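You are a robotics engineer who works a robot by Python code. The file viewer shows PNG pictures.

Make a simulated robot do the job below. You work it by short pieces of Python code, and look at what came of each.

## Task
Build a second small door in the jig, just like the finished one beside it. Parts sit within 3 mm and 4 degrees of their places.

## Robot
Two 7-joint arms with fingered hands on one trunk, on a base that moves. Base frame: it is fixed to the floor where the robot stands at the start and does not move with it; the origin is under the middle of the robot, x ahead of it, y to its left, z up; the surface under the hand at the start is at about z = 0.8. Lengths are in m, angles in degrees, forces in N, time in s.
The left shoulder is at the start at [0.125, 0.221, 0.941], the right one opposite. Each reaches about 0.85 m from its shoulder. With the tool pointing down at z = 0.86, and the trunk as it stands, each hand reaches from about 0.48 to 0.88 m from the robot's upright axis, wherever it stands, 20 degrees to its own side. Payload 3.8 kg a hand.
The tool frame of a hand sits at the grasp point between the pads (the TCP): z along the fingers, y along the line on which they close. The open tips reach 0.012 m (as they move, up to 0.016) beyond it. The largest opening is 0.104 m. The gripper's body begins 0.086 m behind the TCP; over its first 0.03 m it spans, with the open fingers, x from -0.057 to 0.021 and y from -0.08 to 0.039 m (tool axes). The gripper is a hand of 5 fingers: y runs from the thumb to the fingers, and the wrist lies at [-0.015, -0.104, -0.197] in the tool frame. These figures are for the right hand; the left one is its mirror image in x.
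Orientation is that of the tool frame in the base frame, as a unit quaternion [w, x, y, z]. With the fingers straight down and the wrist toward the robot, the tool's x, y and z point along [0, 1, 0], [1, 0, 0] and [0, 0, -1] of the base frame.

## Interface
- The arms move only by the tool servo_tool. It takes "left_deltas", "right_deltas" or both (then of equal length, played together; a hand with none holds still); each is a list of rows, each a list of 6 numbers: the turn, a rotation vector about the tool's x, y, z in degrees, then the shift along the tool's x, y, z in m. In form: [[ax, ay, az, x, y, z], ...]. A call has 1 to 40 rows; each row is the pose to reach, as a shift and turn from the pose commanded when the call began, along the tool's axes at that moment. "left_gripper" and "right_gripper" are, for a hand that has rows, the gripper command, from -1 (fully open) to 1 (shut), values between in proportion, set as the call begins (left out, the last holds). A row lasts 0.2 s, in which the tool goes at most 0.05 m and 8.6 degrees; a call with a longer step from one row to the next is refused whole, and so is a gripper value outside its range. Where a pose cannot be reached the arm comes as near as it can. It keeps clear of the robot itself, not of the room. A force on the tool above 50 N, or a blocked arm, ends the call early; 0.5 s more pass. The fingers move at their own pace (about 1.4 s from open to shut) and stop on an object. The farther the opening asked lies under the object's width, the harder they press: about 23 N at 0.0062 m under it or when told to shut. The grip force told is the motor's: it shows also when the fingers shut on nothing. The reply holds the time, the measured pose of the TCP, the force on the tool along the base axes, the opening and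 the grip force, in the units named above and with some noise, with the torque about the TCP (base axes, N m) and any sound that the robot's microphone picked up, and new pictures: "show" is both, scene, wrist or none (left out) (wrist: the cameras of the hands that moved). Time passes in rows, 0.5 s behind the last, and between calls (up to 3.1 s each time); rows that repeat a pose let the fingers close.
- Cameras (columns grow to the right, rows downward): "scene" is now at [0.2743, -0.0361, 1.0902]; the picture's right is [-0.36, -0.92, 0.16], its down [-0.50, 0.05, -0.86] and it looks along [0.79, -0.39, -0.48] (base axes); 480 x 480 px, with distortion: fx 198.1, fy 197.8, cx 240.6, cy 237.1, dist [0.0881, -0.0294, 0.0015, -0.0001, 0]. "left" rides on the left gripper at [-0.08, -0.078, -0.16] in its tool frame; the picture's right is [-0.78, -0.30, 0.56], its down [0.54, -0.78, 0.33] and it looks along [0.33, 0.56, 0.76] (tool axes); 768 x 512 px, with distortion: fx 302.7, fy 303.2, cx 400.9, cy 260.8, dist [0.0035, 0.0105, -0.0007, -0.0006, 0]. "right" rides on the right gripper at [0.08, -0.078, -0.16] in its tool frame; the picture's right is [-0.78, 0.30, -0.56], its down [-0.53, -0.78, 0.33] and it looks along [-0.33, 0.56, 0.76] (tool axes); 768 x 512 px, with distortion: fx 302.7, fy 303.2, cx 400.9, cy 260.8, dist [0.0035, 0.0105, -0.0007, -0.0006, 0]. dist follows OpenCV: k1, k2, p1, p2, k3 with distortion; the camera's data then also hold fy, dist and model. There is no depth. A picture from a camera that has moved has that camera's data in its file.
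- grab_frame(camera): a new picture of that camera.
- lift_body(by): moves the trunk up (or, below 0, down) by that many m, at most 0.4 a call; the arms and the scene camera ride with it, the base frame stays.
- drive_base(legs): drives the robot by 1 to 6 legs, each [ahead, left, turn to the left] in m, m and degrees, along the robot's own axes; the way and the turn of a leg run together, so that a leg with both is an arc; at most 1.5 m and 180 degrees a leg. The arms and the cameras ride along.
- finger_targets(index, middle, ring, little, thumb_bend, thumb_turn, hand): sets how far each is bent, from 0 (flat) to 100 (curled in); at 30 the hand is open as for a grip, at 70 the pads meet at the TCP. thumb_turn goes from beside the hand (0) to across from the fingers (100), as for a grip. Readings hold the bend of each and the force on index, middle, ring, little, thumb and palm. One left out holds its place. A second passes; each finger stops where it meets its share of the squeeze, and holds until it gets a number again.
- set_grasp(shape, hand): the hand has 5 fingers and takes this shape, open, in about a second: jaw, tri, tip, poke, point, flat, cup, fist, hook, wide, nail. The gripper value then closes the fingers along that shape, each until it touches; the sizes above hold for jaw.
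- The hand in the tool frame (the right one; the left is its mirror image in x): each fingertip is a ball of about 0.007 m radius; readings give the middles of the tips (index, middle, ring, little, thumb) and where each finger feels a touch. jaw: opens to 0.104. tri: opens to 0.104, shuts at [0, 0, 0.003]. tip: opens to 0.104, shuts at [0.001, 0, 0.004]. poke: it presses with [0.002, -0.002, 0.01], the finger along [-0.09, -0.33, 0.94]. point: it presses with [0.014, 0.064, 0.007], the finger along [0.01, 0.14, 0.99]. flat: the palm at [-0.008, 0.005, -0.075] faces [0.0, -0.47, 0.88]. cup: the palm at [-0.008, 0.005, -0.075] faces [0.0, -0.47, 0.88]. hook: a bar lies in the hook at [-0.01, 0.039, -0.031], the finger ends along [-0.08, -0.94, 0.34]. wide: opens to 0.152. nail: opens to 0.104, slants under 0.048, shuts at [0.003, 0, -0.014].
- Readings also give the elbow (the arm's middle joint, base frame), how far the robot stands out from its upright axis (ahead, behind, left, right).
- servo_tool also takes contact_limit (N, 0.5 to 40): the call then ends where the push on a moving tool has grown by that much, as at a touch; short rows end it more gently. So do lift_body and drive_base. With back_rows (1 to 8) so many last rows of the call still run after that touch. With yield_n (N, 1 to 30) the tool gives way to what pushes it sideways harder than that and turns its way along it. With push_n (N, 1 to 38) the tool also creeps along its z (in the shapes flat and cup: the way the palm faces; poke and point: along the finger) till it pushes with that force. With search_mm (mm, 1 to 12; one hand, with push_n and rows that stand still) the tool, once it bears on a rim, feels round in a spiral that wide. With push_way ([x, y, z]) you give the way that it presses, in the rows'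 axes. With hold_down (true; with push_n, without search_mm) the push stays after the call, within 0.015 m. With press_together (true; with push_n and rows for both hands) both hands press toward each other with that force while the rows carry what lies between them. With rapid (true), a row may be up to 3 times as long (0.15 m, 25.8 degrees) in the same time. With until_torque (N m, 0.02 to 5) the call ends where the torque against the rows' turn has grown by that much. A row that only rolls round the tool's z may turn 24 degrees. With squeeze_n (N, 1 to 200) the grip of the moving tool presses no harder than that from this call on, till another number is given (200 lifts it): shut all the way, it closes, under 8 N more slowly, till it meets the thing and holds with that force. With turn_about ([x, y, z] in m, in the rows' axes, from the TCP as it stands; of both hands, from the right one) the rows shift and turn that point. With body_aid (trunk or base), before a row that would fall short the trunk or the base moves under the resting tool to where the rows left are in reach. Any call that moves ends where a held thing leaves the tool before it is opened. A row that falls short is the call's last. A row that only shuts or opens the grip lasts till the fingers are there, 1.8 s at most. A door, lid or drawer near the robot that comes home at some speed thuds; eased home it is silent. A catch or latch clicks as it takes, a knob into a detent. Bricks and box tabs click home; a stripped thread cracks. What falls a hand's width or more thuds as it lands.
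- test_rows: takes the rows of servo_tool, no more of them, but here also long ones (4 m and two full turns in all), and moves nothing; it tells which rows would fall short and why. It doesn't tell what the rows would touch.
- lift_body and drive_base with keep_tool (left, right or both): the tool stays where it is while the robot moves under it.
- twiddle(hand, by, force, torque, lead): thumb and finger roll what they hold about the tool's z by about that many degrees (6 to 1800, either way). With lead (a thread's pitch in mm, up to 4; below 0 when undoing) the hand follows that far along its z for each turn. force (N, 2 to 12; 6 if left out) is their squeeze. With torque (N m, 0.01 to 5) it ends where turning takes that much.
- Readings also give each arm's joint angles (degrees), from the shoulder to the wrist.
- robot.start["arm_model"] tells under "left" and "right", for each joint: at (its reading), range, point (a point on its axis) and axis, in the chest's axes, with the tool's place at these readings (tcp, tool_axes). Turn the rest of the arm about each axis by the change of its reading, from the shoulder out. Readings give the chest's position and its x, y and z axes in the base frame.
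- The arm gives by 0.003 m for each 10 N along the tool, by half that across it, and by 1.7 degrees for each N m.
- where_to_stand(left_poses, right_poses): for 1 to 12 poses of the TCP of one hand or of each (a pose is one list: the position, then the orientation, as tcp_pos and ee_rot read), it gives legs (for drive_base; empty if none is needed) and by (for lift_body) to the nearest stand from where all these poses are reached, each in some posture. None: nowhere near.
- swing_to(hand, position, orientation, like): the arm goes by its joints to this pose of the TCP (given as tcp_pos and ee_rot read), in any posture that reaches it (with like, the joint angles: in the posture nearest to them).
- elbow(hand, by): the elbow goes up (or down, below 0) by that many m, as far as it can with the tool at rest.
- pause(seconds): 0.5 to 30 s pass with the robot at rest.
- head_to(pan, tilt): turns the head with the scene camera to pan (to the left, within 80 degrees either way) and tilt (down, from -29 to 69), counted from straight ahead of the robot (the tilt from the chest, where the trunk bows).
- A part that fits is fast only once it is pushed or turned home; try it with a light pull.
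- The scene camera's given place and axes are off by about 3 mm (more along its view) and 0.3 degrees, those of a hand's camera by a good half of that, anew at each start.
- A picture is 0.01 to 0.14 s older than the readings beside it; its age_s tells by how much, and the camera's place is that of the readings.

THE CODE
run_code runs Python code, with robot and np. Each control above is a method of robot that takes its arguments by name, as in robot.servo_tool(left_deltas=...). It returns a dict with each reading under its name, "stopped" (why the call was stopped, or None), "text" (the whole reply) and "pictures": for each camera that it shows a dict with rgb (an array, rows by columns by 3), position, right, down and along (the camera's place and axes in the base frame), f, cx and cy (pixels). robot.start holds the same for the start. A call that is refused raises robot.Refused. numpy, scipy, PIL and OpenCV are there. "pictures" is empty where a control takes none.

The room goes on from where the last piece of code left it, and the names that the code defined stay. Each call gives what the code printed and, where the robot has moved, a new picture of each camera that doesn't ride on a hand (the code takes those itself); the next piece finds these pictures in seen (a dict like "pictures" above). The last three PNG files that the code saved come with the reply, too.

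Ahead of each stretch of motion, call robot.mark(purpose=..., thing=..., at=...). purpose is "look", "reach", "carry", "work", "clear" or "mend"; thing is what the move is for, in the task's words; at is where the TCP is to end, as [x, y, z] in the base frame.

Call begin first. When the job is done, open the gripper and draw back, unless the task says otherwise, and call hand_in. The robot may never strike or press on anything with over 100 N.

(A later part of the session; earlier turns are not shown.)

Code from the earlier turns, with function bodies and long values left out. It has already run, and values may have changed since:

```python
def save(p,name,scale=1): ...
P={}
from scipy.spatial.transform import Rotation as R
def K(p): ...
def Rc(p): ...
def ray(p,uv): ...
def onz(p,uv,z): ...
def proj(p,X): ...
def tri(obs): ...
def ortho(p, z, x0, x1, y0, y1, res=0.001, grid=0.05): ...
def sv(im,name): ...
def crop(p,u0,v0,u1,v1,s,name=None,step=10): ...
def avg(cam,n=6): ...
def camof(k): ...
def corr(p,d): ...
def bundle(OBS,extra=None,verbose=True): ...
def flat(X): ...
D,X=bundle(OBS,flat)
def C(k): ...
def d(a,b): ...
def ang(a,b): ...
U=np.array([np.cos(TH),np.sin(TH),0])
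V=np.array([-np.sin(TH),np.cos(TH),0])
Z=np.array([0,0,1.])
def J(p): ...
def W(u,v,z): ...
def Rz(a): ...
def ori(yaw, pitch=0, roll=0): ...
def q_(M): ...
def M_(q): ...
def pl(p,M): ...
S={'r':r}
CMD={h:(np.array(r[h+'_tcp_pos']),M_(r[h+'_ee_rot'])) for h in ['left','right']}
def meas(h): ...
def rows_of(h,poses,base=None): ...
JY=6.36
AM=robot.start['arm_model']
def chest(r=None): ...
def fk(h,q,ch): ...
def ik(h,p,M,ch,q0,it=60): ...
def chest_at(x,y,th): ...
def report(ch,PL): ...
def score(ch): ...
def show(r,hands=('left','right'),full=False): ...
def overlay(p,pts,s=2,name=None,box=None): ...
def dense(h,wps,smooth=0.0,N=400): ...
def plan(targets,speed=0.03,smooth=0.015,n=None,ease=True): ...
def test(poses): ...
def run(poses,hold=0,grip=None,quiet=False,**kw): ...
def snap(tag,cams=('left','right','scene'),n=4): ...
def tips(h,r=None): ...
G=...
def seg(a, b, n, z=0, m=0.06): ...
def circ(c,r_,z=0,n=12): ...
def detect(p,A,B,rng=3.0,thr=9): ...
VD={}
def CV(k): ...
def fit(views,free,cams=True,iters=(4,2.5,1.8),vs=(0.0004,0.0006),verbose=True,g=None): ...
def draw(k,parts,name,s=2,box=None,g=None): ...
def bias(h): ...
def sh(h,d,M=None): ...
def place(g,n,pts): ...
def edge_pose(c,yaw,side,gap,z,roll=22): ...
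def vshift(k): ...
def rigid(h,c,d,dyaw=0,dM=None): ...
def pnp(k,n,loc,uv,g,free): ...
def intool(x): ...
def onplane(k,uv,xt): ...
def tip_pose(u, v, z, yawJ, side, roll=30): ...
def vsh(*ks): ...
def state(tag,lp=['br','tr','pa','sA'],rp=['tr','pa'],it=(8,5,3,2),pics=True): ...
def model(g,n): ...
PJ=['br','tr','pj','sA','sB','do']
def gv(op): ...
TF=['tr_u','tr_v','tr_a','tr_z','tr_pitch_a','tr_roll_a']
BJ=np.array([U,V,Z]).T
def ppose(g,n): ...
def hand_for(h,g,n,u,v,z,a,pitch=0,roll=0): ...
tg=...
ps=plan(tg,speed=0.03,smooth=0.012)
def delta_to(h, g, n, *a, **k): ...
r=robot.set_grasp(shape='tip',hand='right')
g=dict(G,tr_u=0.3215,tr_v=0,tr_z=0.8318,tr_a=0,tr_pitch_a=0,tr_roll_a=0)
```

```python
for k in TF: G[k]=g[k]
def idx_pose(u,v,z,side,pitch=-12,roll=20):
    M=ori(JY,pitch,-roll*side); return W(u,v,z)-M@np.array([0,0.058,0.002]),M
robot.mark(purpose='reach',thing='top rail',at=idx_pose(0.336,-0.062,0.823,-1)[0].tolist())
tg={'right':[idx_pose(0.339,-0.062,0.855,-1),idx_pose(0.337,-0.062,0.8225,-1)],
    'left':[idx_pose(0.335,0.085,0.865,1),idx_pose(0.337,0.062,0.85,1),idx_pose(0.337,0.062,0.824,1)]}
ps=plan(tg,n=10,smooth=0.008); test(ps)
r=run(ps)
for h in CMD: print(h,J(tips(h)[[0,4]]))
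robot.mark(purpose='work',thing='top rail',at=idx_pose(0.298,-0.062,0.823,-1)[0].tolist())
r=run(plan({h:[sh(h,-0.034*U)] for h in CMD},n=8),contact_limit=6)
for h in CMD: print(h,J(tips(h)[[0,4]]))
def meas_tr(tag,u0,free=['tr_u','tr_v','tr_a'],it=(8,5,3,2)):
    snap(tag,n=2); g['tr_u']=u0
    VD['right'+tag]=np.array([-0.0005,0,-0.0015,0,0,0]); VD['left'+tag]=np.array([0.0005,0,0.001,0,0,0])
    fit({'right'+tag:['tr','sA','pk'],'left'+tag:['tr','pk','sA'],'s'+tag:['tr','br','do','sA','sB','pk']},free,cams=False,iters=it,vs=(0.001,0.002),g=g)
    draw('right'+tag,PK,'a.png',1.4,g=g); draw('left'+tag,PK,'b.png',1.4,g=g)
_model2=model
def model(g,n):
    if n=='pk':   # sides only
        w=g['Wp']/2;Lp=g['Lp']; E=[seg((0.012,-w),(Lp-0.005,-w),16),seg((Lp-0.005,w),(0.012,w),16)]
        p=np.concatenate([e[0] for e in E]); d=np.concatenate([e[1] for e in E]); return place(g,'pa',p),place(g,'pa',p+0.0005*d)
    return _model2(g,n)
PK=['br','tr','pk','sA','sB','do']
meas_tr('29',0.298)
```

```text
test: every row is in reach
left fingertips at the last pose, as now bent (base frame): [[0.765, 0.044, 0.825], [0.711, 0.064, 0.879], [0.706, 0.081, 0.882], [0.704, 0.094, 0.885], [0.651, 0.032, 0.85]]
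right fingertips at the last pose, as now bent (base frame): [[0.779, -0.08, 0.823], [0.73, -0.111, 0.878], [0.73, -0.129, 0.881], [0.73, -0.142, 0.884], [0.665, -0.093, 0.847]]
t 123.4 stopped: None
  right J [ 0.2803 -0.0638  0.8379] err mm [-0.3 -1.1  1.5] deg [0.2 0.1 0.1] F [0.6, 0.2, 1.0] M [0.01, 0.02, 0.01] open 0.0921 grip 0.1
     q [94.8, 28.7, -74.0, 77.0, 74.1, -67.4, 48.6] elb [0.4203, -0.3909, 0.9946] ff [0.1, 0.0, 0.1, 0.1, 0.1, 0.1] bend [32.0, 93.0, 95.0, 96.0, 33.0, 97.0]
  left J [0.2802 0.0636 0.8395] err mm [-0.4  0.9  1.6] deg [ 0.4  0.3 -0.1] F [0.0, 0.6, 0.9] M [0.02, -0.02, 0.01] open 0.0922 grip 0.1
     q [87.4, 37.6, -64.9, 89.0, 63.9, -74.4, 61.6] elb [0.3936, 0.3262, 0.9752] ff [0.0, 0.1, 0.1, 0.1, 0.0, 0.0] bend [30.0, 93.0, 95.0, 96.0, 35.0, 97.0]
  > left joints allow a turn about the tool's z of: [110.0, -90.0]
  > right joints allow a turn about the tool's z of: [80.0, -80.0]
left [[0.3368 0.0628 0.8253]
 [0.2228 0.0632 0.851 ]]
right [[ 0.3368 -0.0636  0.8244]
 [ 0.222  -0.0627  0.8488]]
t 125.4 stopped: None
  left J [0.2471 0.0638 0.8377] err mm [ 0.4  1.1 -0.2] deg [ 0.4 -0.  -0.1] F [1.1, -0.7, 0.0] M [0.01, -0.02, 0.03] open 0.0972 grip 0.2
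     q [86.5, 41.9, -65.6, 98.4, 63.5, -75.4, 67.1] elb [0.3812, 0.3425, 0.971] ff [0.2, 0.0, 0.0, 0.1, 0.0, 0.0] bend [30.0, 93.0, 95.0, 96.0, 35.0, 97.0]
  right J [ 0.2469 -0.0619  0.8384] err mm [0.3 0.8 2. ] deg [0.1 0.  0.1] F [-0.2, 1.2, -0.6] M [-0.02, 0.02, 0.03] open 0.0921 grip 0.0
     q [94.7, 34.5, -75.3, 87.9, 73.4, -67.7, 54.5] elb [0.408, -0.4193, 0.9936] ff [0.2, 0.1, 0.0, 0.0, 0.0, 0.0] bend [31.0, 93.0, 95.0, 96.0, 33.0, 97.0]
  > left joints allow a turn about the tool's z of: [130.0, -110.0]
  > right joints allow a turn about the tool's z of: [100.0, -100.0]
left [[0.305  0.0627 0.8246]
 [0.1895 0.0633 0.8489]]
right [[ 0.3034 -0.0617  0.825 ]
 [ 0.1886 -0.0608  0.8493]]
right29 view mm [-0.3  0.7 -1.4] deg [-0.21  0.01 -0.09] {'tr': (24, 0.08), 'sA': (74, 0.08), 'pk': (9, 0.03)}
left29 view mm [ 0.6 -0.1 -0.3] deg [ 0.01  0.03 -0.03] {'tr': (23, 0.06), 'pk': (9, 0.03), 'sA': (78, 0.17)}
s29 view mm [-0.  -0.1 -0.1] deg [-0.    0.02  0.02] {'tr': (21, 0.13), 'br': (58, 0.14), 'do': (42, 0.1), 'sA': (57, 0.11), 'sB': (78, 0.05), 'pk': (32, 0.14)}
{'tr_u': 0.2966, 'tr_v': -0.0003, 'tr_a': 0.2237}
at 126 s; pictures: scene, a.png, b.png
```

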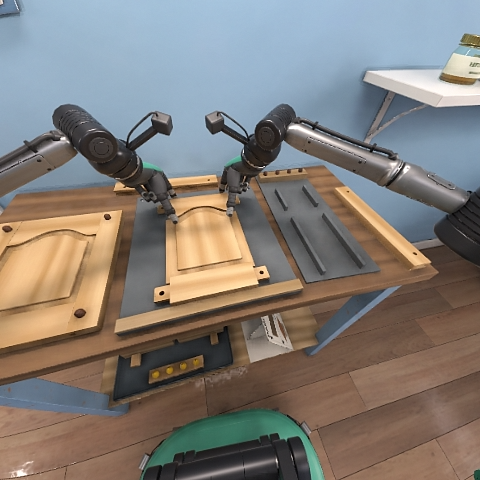

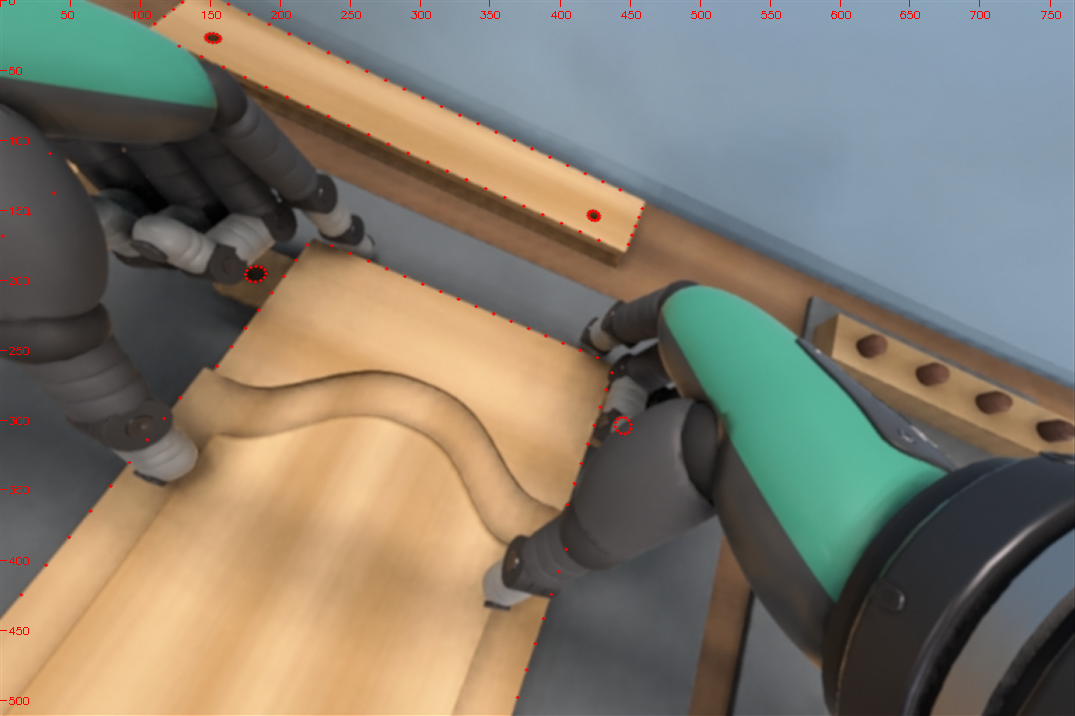

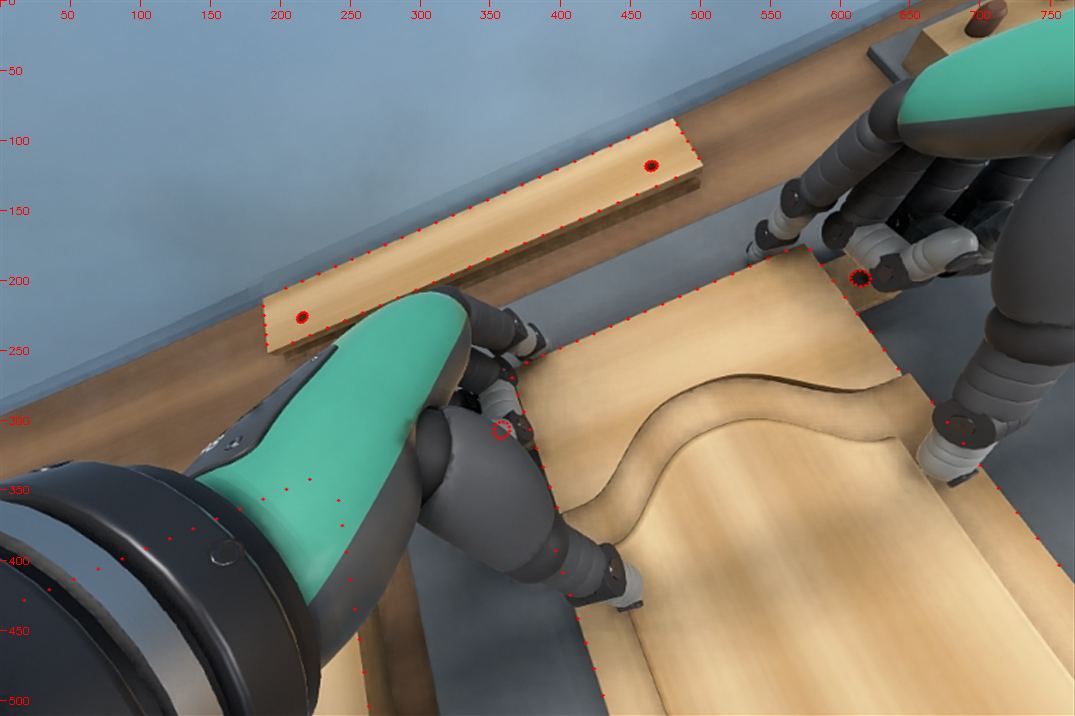

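```python
r=run(plan({'left':[sh('left',-0.0050*U)],'right':[sh('right',-0.0056*U)]},n=4),contact_limit=6)
for h in CMD: print(h,J(tips(h)[[0,4]]))
meas_tr('30',0.2913,it=(4,2))
```

```text
t 128.8 stopped: None
  left J [0.2418 0.0634 0.8376] err mm [ 0.1  0.7 -0.3] deg [ 0.3  0.2 -0.1] F [0.7, 0.0, 0.1] M [0.02, 0.01, 0.01] open 0.0972 grip 0.0
     q [86.1, 42.5, -65.5, 99.7, 63.3, -75.6, 67.7] elb [0.3808, 0.3463, 0.9687] ff [0.2, 0.1, 0.1, 0.1, 0.0, 0.1] bend [30.0, 93.0, 95.0, 96.0, 35.0, 97.0]
  right J [ 0.2411 -0.0639  0.836 ] err mm [ 0.  -1.3 -0.4] deg [0.1 0.1 0.2] F [-0.4, -1.2, -0.3] M [0.03, 0.0, -0.01] open 0.0921 grip 0.0
     q [94.4, 35.4, -75.2, 89.6, 73.1, -67.9, 55.3] elb [0.4066, -0.4218, 0.9946] ff [0.3, 0.1, 0.0, 0.0, 0.0, 0.0] bend [31.0, 93.0, 95.0, 96.0, 33.0, 97.0]
  > left joints allow a turn about the tool's z of: [130.0, -110.0]
  > right joints allow a turn about the tool's z of: [100.0, -100.0]
left [[0.2997 0.0623 0.8242]
 [0.1843 0.063  0.849 ]]
right [[ 0.2975 -0.0636  0.8225]
 [ 0.1828 -0.063   0.847 ]]
right30 view mm [-0.9  0.2 -0.5] deg [-0.19  0.2  -0.05] {'tr': (24, 0.07), 'sA': (72, 0.09), 'pk': (10, 0.08)}
left30 view mm [-0.2  0.5  0.6] deg [-0.05  0.06 -0.04] {'tr': (22, 0.04), 'pk': (8, 0.06), 'sA': (78, 0.15)}
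s30 view mm [-0.  -0.1 -0.1] deg [-0.    0.02  0.02] {'tr': (18, 0.12), 'br': (58, 0.13), 'do': (42, 0.1), 'sA': (53, 0.11), 'sB': (78, 0.05), 'pk': (32, 0.14)}
{'tr_u': 0.291, 'tr_v': -0.0001, 'tr_a': 0.0131}
at 129 s; pictures: scene, a.png, b.png
```

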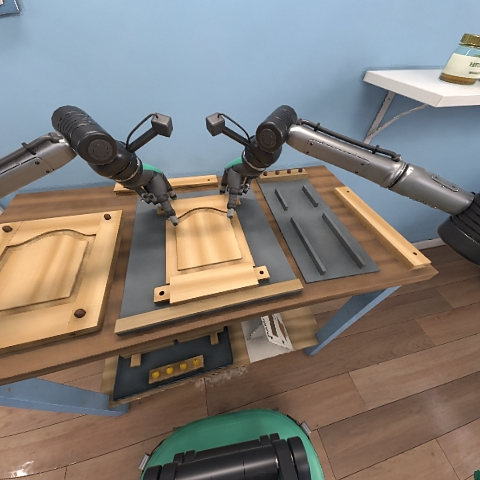

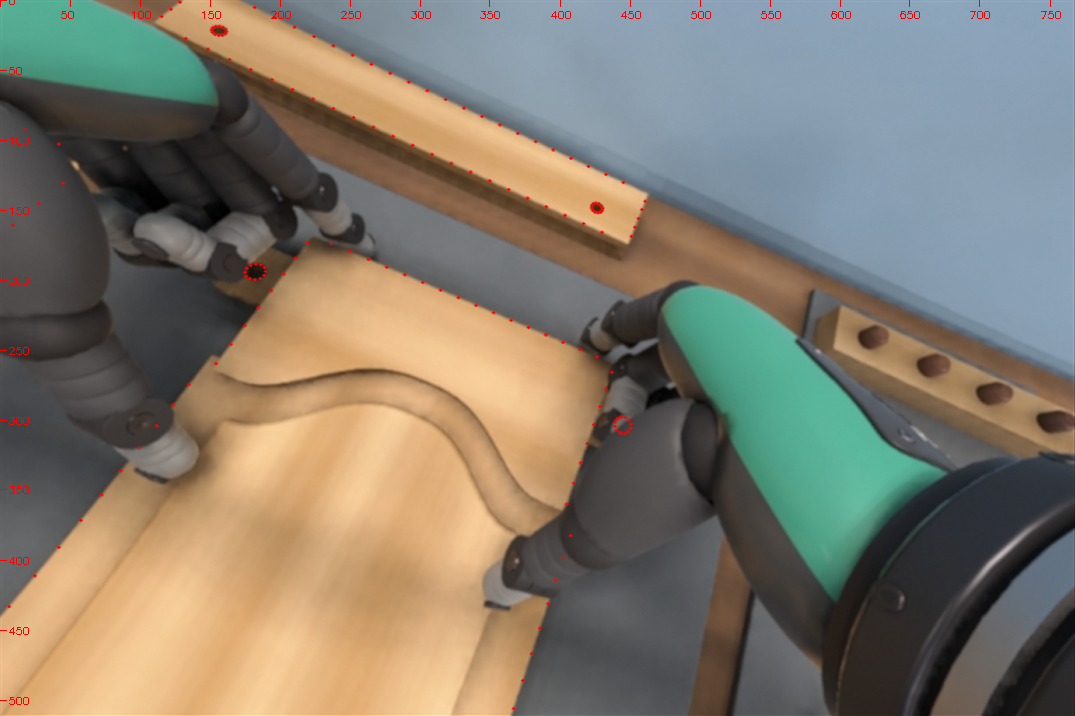

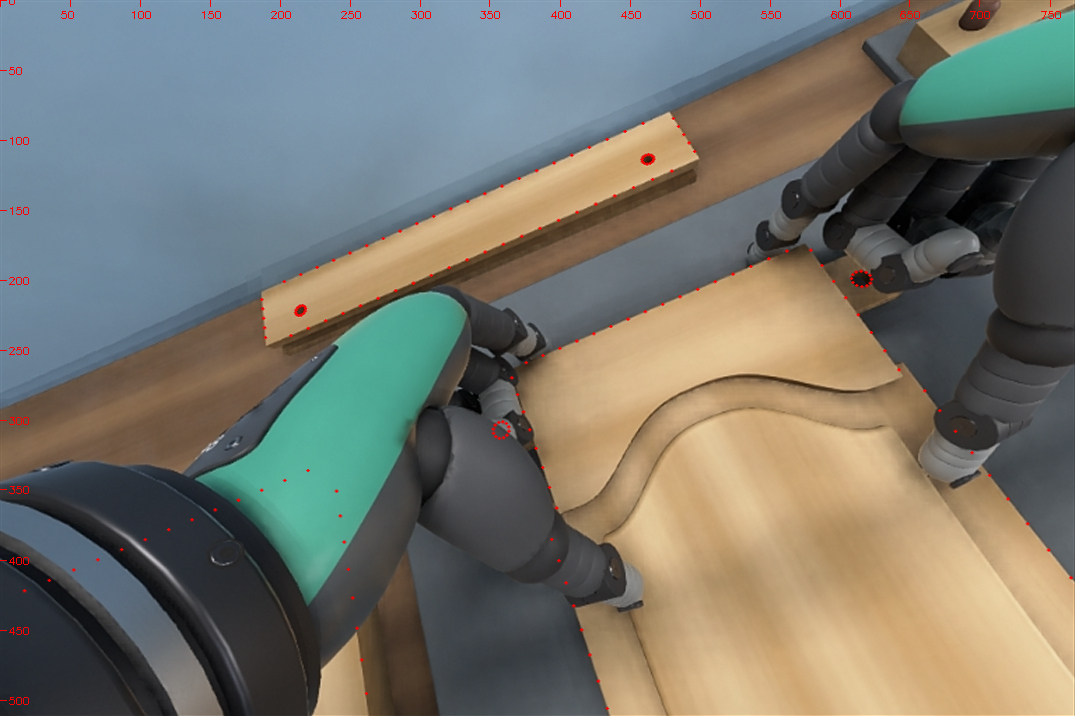

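```python
for k in TF: G[k]=g[k]
crop(P['left27'],520,50,680,200,7,'a.png')
print('wall',J(tri([(CV('scene0'),(295.3,142.3)),(CV('right0'),(502.5,123.2))])[0]),J(tri([(CV('s2'),(358.3,70.5)),(CV('right2'),(470.5,115.3))])[0]), J(tri([(CV('right0'),(502.5,123.2)),(CV('right24'),(713.5,84.5))])[0]))
print('table far edge',J(onz(CV('right29'),np.array([(700,235),(1000,352)])/1.4,0.80)),J(onz(CV('left29'),np.array([(50,386),(800,35)])/1.4,0.80)))
crop(P['right24'],660,60,768,160,8,'b.png')
```

```text
wall [ 0.4465 -0.5046  1.0615] [ 0.4542 -0.5076  1.0577] [ 0.4459 -0.5059  1.0605]
table far edge [[ 0.4276 -0.1136  0.8   ]
 [ 0.4404 -0.3504  0.8   ]] [[ 0.4417  0.4107  0.8   ]
 [ 0.453  -0.1778  0.8   ]]
at 129 s; pictures: a.png, b.png
```

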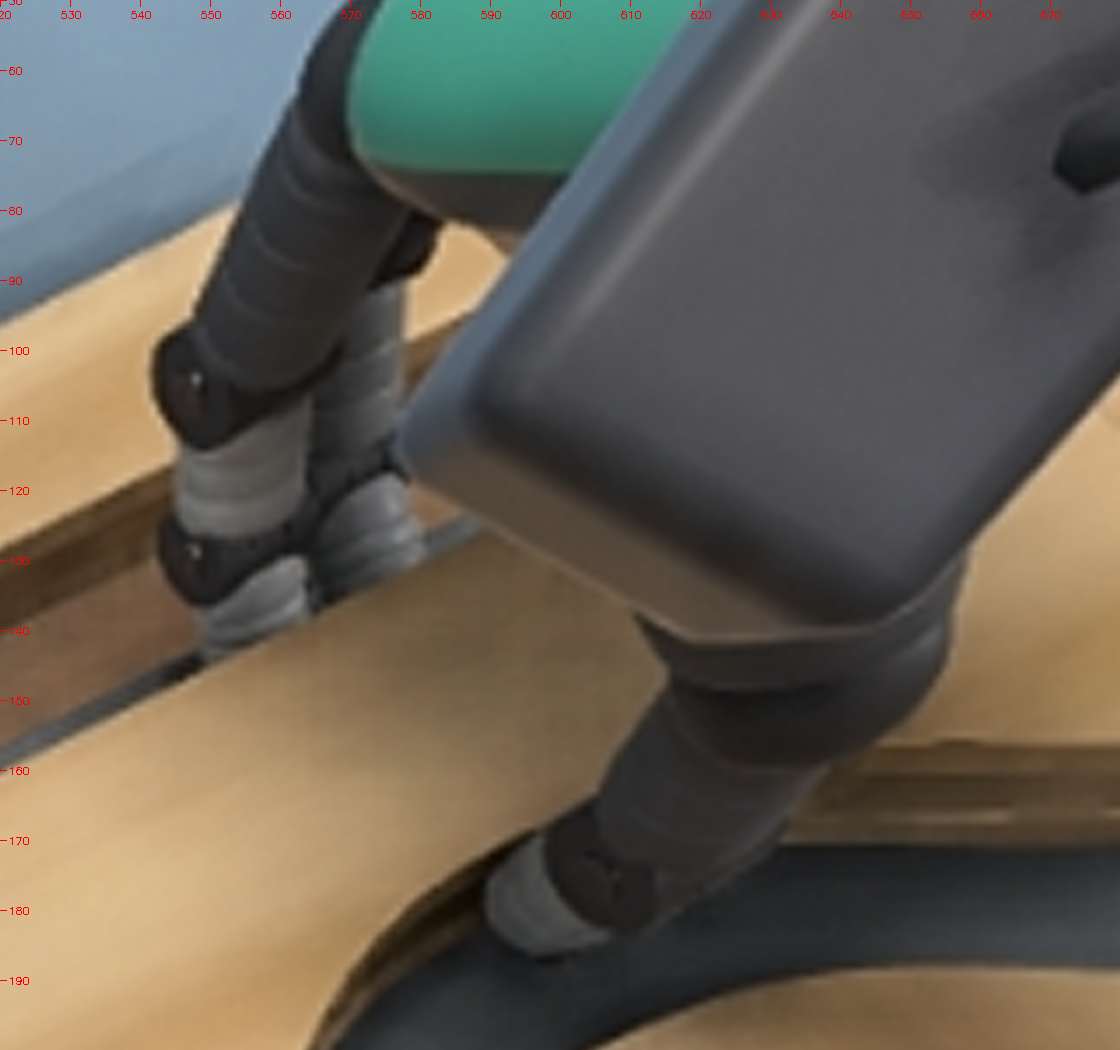

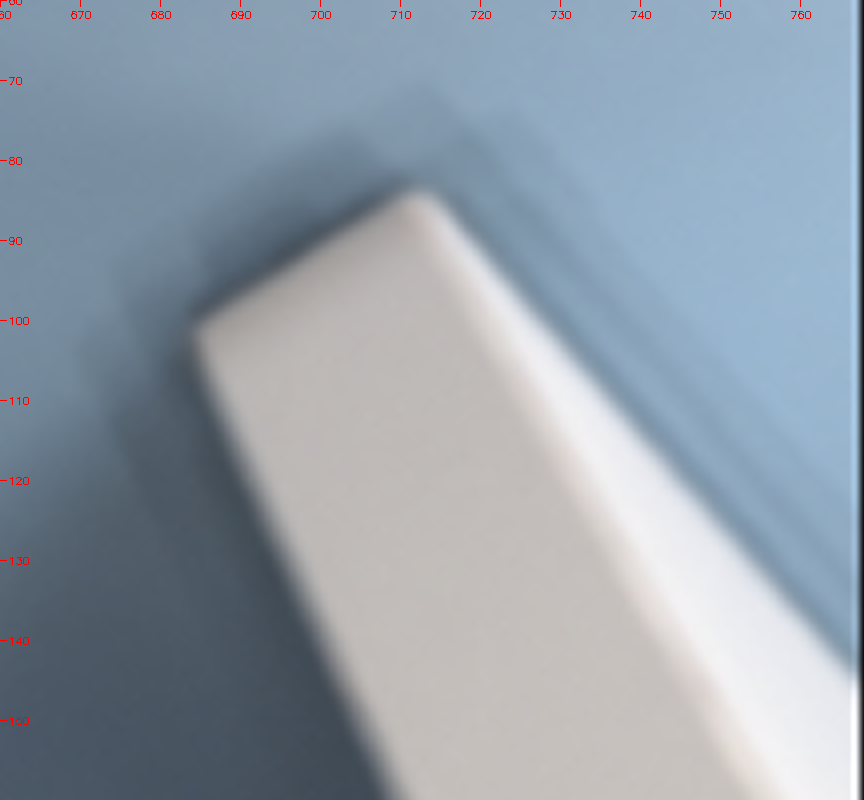

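```python
def tool_from_cam(k):
    p=P[k]; s=1 if k[0]=='r' else -1
    Mc=np.array([[-0.78,0.30*s,-0.56*s],[-0.535*s,-0.78,0.33],[-0.33*s,0.56,0.76]]).T
    return Mc
# exact camera-to-tool transform from the present readings
CT={}
for h in CMD:
    p,M=meas(h); q=P[h+'30']; CT[h]=(M.T@(q['position']-p),M.T@Rc(q))
def tool_of(k,true=False):
    h=camof(k); q=corr(P[k],VD.get(k,np.zeros(6))) if true else P[k]; M=Rc(q)@CT[h][1].T; return q['position']-M@CT[h][0],M
pr,Mr=tool_of('right27')
for nm,uv,xt in [('index PIP',(548,104.5),0.019),('index DIP',(548,129),0.016),('mid DIP',(569,117),-0.008),('mid PIP',(572,85),-0.009),('thumb IP',(606,175),0.008),('thumb tip',(598,179),0)]:
    print(nm,onplane('left27',uv,xt))
print(CT)
```

```text
index PIP [ 0.019   0.0376 -0.0389]
index DIP [ 0.016   0.0337 -0.012 ]
mid DIP [-0.008   0.0379 -0.0091]
mid PIP [-0.009   0.0471 -0.037 ]
thumb IP [ 0.008  -0.0383 -0.0182]
thumb tip [ 0.     -0.0277  0.0055]
{'left': (array([-0.0808, -0.0784, -0.1609]), array([[-0.7755,  0.5356,  0.3344],
       [-0.2957, -0.776 ,  0.5571],
       [ 0.5579,  0.3332,  0.7601]])), 'right': (array([ 0.0811, -0.079 , -0.1626]), array([[-0.7769, -0.534 , -0.3336],
       [ 0.2944, -0.7764,  0.5573],
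       [-0.5566,  0.3347,  0.7604]]))}
at 129 s; pictures: none, as the robot has not moved
```

```python
ch0=chest()
pA=place(G,'sA',[(0,G['Ws']/2,0)])[0]; pB=place(G,'sB',[(0,G['Ws']/2,0)])[0]; print(J(pA),J(pB))
MA=ori(JY+G['sA_a']+90,3); MB=ori(JY+G['sB_a']-90)
gA=pA.copy(); gA[2]=0.8135; gA-=0.003*U; gB=pB.copy(); gB[2]=0.8135
for h,seq in {'left':[(gA,MA),(W(0.25,0.11,0.865),ori(JY+45,3)),(W(0.146,0.135,0.826),ori(JY+90,3))],'right':[(gB,MB),(W(0.14,-0.29,0.875),ori(JY)),(W(0.146,-0.135,0.826),ori(JY+90))]}.items():
    q=S['r'][h+'_joint angles']
    for p,M in seq:
        q,e,pts=ik(h,p,M,ch0,q,100); print(h,np.round(q),round(e,4),'elbow',pts[3].round(2),'wrist',pts[5].round(2))
    res=robot.test_rows(**{h+'_deltas':rows_of(h,[(seq[0][0]+[0,0,0.05],seq[0][1])]+seq)}); print(res['text'])
```

```text
[0.3963 0.0781 0.8195] [ 0.1229 -0.4322  0.8208]
left [ 94.  23. -75.  64.  46. -66.  50.] 0.0 elbow [0.43 0.25 0.99] wrist [0.7  0.07 1.  ]
left [  95.   28.  -74.   94.   41. -115.  103.] 0.0 elbow [0.42 0.28 1.  ] wrist [0.59 0.   1.06]
left [ 119.   25. -109.   98.   91. -114.  165.] 0.0 elbow [0.43 0.27 1.09] wrist [ 0.56 -0.02  1.02]
every row is in reach
left fingertips at the last pose, as now bent (base frame): [[0.56, 0.154, 0.828], [0.558, 0.089, 0.873], [0.543, 0.083, 0.881], [0.531, 0.08, 0.888], [0.573, 0.037, 0.822]]
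right [  96.   67.  -82.  102.   52. -105.  113.] 0.0 elbow [ 0.29 -0.53  1.02] wrist [ 0.58 -0.37  1.01]
right [101.  78. -79. 120.  70. -66.  40.] 0.0001 elbow [ 0.25 -0.55  1.04] wrist [ 0.51 -0.35  1.07]
right [ 96.  49. -79.  93. 114. -72. -57.] 0.0 elbow [ 0.36 -0.48  1.01] wrist [ 0.62 -0.27  1.02]
every row is in reach
right fingertips at the last pose, as now bent (base frame): [[0.591, -0.116, 0.824], [0.606, -0.177, 0.873], [0.622, -0.178, 0.882], [0.634, -0.179, 0.888], [0.603, -0.232, 0.824]]
at 131 s; pictures: scene
```

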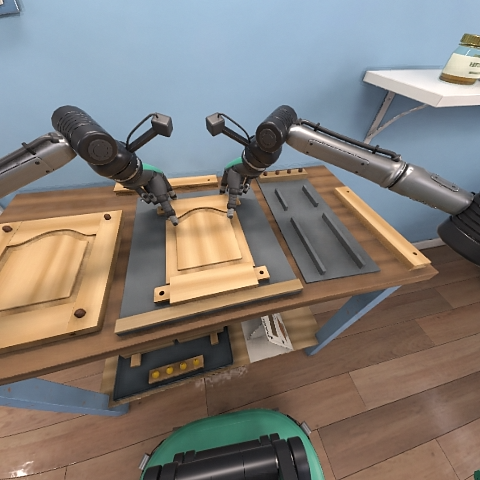

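```python
def family(h,p,M,n=60):
    rng=np.random.default_rng(0); lo,hi=np.array(AM[h]['range']).T; out=[]
    for _ in range(n):
        q0=np.array(S['r'][h+'_joint angles'])+rng.normal(0,35,7); q0[6]=rng.uniform(-160,160)
        q,e,pts=ik(h,p,M,ch0,q0,80)
        if e<5e-4: out.append((round(np.minimum(q-lo,hi-q).min()),np.round(q).tolist(),pts[3].round(2).tolist()))
    out.sort(key=lambda x:-x[0]); return out
for x in family('left',W(0.146,0.135,0.826),ori(JY+90,3))[::3][:10]: print(x)
print()
for x in family('left',W(0.146,-0.135,0.826),ori(JY-90,3))[::5][:4]: print(x)
print()
for x in family('right',W(0.146,0.135,0.826),ori(JY+90))[::5][:4]: print(x)
```

```text
(14, [133.0, 19.0, -125.0, 98.0, -77.0, 101.0, -17.0], [0.42, 0.24, 1.15])
(6, [125.0, 23.0, -116.0, 98.0, 96.0, -109.0, 165.0], [0.42, 0.26, 1.12])
(3, [122.0, 25.0, -112.0, 98.0, 93.0, -112.0, 165.0], [0.42, 0.27, 1.1])
(1, [119.0, 25.0, -109.0, 98.0, 91.0, -114.0, 165.0], [0.43, 0.27, 1.09])
(0, [119.0, 25.0, -109.0, 98.0, 90.0, -115.0, 165.0], [0.43, 0.27, 1.09])
(0, [119.0, 26.0, -108.0, 98.0, 90.0, -115.0, 165.0], [0.43, 0.27, 1.09])
(0, [119.0, 26.0, -108.0, 98.0, 90.0, -115.0, 165.0], [0.43, 0.27, 1.09])
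(0, [119.0, 26.0, -108.0, 98.0, 90.0, -115.0, 165.0], [0.43, 0.27, 1.09])
(0, [119.0, 26.0, -108.0, 98.0, 90.0, -115.0, 165.0], [0.43, 0.27, 1.09])
(0, [119.0, 26.0, -108.0, 98.0, 90.0, -115.0, 165.0], [0.43, 0.27, 1.09])

(41, [101.0, 18.0, -87.0, 85.0, 99.0, -53.0, -22.0], [0.44, 0.23, 1.01])
(41, [106.0, 18.0, -94.0, 85.0, 106.0, -48.0, -23.0], [0.44, 0.23, 1.04])
(41, [102.0, 18.0, -89.0, 85.0, 101.0, -52.0, -22.0], [0.44, 0.23, 1.02])
(40, [92.0, 17.0, -76.0, 85.0, 90.0, -60.0, -21.0], [0.44, 0.23, 0.98])

(34, [102.0, 11.0, -87.0, 80.0, 105.0, -59.0, -33.0], [0.45, -0.3, 1.02])
(34, [97.0, 11.0, -82.0, 80.0, 99.0, -63.0, -32.0], [0.44, -0.3, 1.0])
(34, [104.0, 11.0, -90.0, 80.0, 108.0, -57.0, -34.0], [0.45, -0.3, 1.03])
(33, [96.0, 10.0, -80.0, 80.0, 98.0, -64.0, -32.0], [0.44, -0.3, 0.99])
at 131 s; pictures: none, as the robot has not moved
```

```python
MA=ori(JY+G['sA_a']+90,1)
robot.mark(purpose='reach',thing='stiles',at=gB.tolist())
tg={'left':[sh('left',0.007*U+[0,0,0.004]),sh('left',0.012*U+[0,0,0.035]),(gA-0.012*U+[0,0,0.05],MA)],
    'right':[sh('right',0.007*U+[0,0,0.004]),sh('right',0.010*U-0.01*V+[0,0,0.04]),(W(0.17,-0.28,0.89),ori(JY-50,-4,8)),(gB+[0,0,0.05],MB)]}
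A={h:dense(h,w,0.006) for h,w in tg.items()}
ps=plan(tg,speed=0.034,smooth=0.006)
# the left hand has the shorter way: give it its own pace and let it wait
pl_=plan({'left':tg['left']},n=12,smooth=0.006)['left']; ps['left']=pl_+[pl_[-1]]*(len(ps['right'])-len(pl_))
test(ps)
# fingers keep their opening till they are off the rail
first={h:ps[h][:5] for h in ps}; rest={h:ps[h][5:] for h in ps}
print([J(p).round(3).tolist() for p,M in first['left']])
```

```text
test: every row is in reach
left fingertips at the last pose, as now bent (base frame): [[0.866, 0.071, 0.863], [0.802, 0.074, 0.911], [0.796, 0.089, 0.919], [0.794, 0.101, 0.926], [0.748, 0.059, 0.862]]
right fingertips at the last pose, as now bent (base frame): [[0.613, -0.529, 0.862], [0.597, -0.469, 0.911], [0.58, -0.468, 0.92], [0.569, -0.467, 0.926], [0.599, -0.413, 0.862]]
[[0.245, 0.063, 0.841], [0.25, 0.063, 0.852], [0.254, 0.063, 0.868], [0.268, 0.064, 0.872], [0.285, 0.066, 0.871]]
at 131 s; pictures: scene
```

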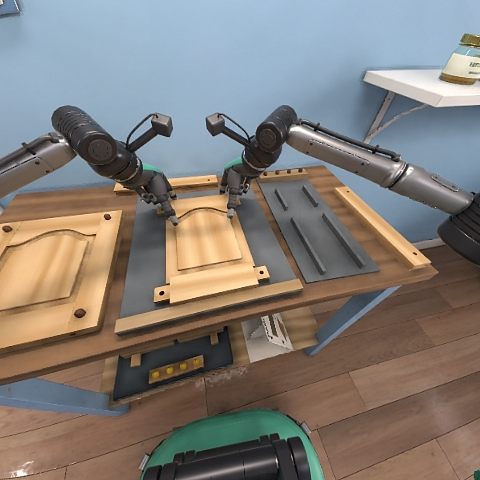

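```python
tg['left'][-1]=(gA-0.04*U+[0,0,0.055],MA)
pl_=plan({'left':tg['left']},n=11,smooth=0.006)['left']; ps['left']=pl_+[pl_[-1]]*(len(ps['right'])-len(pl_))
r=run(ps)
r=robot.set_grasp(shape='tri',hand='right'); S['r']=r
snap('31',n=3)
g=dict(G); VD['right31']=np.array([-0.0005,0,-0.0015,0,0,0]); VD['left31']=np.array([0.0005,0,0.001,0,0,0])
fit({'left31':['sA','tr','pk'],'right31':['sB','br','pk','tr'],'s31':['tr','br','do','sA','sB','pk']},['tr_u','tr_v','tr_a','sB_u','sB_v','sB_a'],cams=False,iters=(5,3,2),vs=(0.001,0.002),g=g); vsh('left31','right31')
draw('left31',PK,'a.png',1.4,g=g); draw('right31',PK,'b.png',1.4,g=g)
```

```text
t 137.8 stopped: None
  left J [0.3537 0.0769 0.8695] err mm [ 0.4 -1.2  1. ] deg [-0.1  0.1  0.2] F [0.4, 0.4, -0.3] M [0.03, -0.01, -0.02] open 0.0972 grip 0.0
     q [98.2, 28.0, -73.2, 76.2, 50.3, -77.2, 52.6] elb [0.4267, 0.2787, 1.0082] ff [0.0, 0.1, 0.1, 0.0, 0.1, 0.0] bend [30.0, 93.0, 95.0, 96.0, 35.0, 97.0]
  right J [ 0.1215 -0.4342  0.8637] err mm [-1.3 -2.   0.2] deg [ 0.1 -0.1 -0. ] F [-0.1, -0.1, 0.3] M [-0.03, 0.01, -0.05] open 0.0921 grip 0.0
     q [100.2, 67.6, -79.0, 102.7, 54.3, -111.0, 109.3] elb [0.2923, -0.5328, 1.0281] ff [0.0, 0.0, 0.0, 0.0, 0.1, 0.0] bend [31.0, 93.0, 95.0, 96.0, 33.0, 97.0]
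  > left joints allow a turn about the tool's z of: [80.0, -70.0]
  > right joints allow a turn about the tool's z of: [80.0, -250.0]
left31 view mm [ 0.2 -0.1 -0.2] deg [-0.01 -0.02 -0.08] {'sA': (44, 0.13), 'tr': (20, 0.07)}
right31 view mm [-0.9  1.1 -3.2] deg [ 0.   -0.04 -0.02] {'sB': (60, 0.06)}
s31 view mm [-0.3 -0.  -0.3] deg [-0.01  0.06  0.  ] {'tr': (52, 0.12), 'br': (59, 0.08), 'do': (42, 0.07), 'sA': (74, 0.13), 'sB': (73, 0.08), 'pk': (32, 0.11)}
{'tr_u': 0.2909, 'tr_v': -0.0002, 'tr_a': -0.0523, 'sB_u': 0.123, 'sB_v': -0.454, 'sB_a': 0.6775}
view shifts J [array([-0.1, -0.2,  0.1]), array([1.1, 2.9, 1.6])]
at 139 s; pictures: scene, a.png, b.png
```

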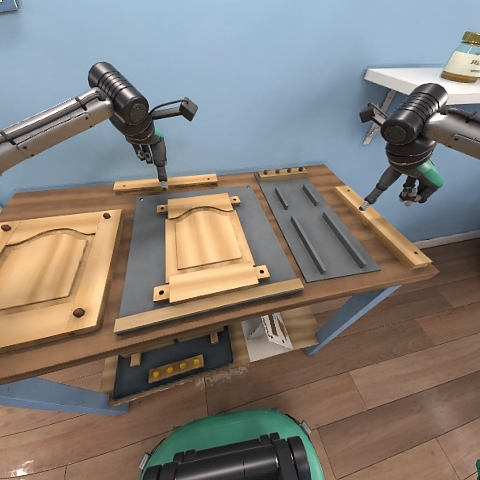

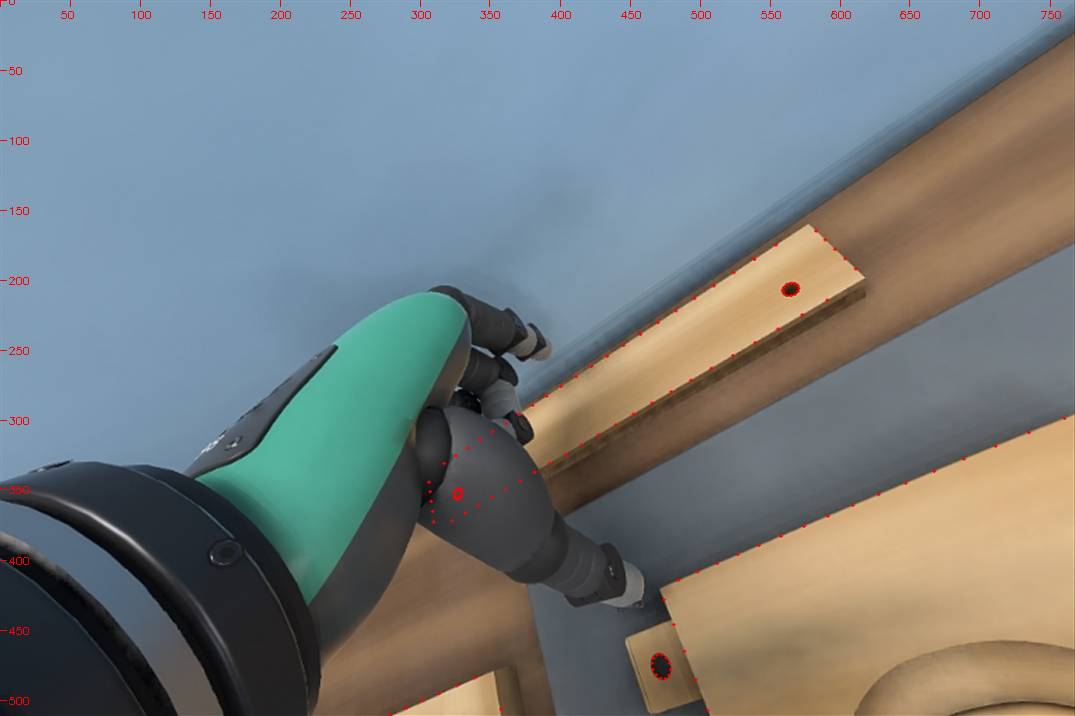

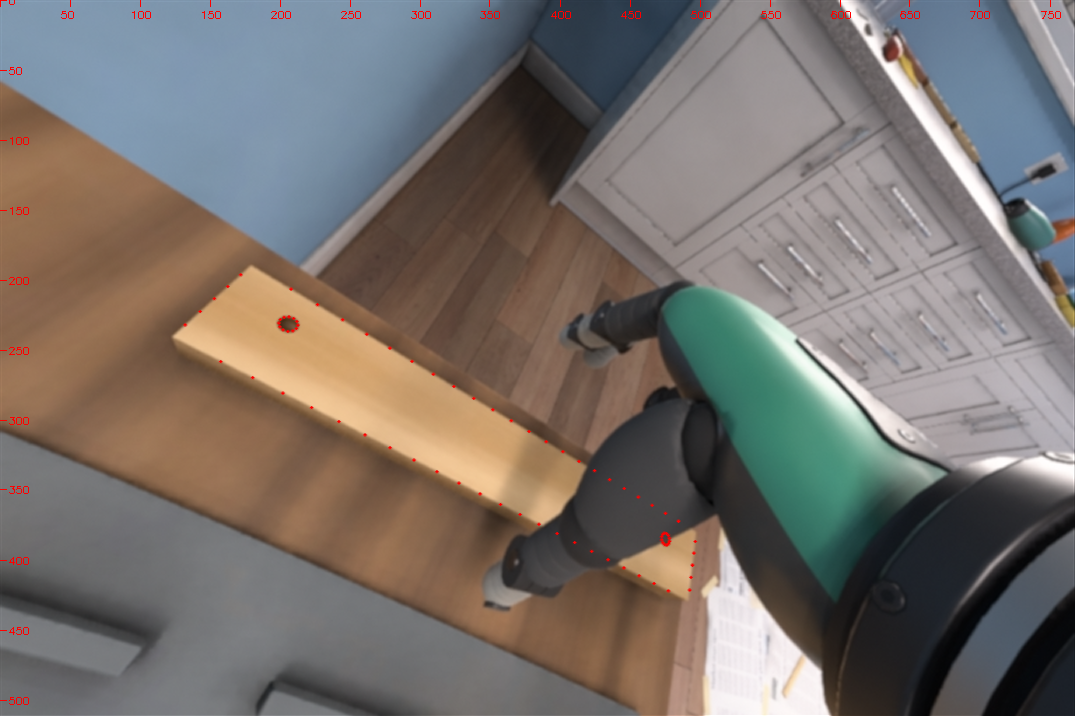

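```python
for c in ['left','right']:
    ks=[k for k in VD if camof(k)==c]; m=np.mean([VD[k] for k in ks if k[-1]!='0' or len(k)>len(c)+1],0); print(c,m[:3]*1000,np.degrees(m[3:]))
    D[c]=D[c]+m
    for k in ks: VD[k]=VD[k]-m
vsh('left31','right31')
for k in ['tr_u','tr_v','tr_a','sB_u','sB_v','sB_a']: G[k]=g[k]
G['sB_z']=G['sA_z']=0.82
robot.mark(purpose='reach',thing='stiles',at=gA.tolist())
tg={'left':[(gA-0.02*U+[0,0,0.04],MA),(gA+[0,0,0.028],MA),(gA+[0,0,-0.0005],MA)],'right':[(gB+[0,0,0.025],MB),(gB+[0,0,-0.0005],MB)]}
r=run(plan(tg,n=9,smooth=0.005),grip={'left':gv(0.056),'right':gv(0.066)},contact_limit=8)
for h in CMD: print(h,J(tips(h)[[0,1,4]]))
snap('32',('left','right'),2)
fit({'left32':['sA','tr','do'],'right32':['sB']},[],cams=False,iters=(5,3,2),vs=(0.001,0.002),g=g); vsh('left32','right32')
draw('left32',PK,'a.png',1.4,g=g); draw('right32',PK,'b.png',1.4,g=g)
```

```text
left [ 0.2478 -0.2501  0.6201] [ 0.0071  0.0203 -0.0474]
right [-0.4383  0.1715 -1.2416] [-0.075   0.0821 -0.043 ]
view shifts J [array([-0.5, -0.1,  0.6]), array([0.5, 1.9, 0.9])]
t 142.6 stopped: None
  left J [0.392  0.0782 0.813 ] err mm [-1.2  0.1 -0. ] deg [-0.1  0.1  0.2] F [0.7, 0.0, 0.0] M [-0.01, 0.0, 0.01] open 0.0555 grip 0.0
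     q [94.7, 21.7, -75.1, 61.4, 48.5, -67.3, 48.2] elb [0.4338, 0.2519, 0.9913] ff [0.0, 0.1, 0.0, 0.0, 0.1, 0.0] bend [48.0, 93.0, 95.0, 96.0, 49.0, 100.0]
  right J [ 0.1214 -0.4322  0.8128] err mm [-1.4  0.  -0.2] deg [ 0.1 -0.1  0.1] F [0.4, -0.3, -0.2] M [0.02, 0.04, -0.01] open 0.0662 grip 0.1
     q [96.4, 67.6, -83.3, 102.6, 52.5, -105.1, 113.5] elb [0.2909, -0.5334, 1.019] ff [0.0, 0.0, 0.0, 0.0, 0.0, 0.0] bend [45.0, 45.0, 95.0, 96.0, 45.0, 99.0]
  > left joints allow a turn about the tool's z of: [60.0, -50.0]
  > right joints allow a turn about the tool's z of: [80.0, -250.0]
left [[0.4271 0.0779 0.8099]
 [0.3877 0.0875 0.86  ]
 [0.3562 0.0781 0.8098]]
right [[ 0.1313 -0.4723  0.8089]
 [ 0.1129 -0.4723  0.8086]
 [ 0.1211 -0.3911  0.8105]]
left32 view mm [-1.9  0.8 -0.3] deg [ 0.   -0.02 -0.08] {'sA': (41, 0.14), 'tr': (6, 0.08)}
right32 view mm [ 0.9 -0.2 -0.6] deg [0.01 0.02 0.02] {'sB': (44, 0.1)}
{}
view shifts J [array([-0.2,  1.8,  1. ]), array([-0.4, -0.1,  1. ])]
at 143 s; pictures: scene, a.png, b.png
```

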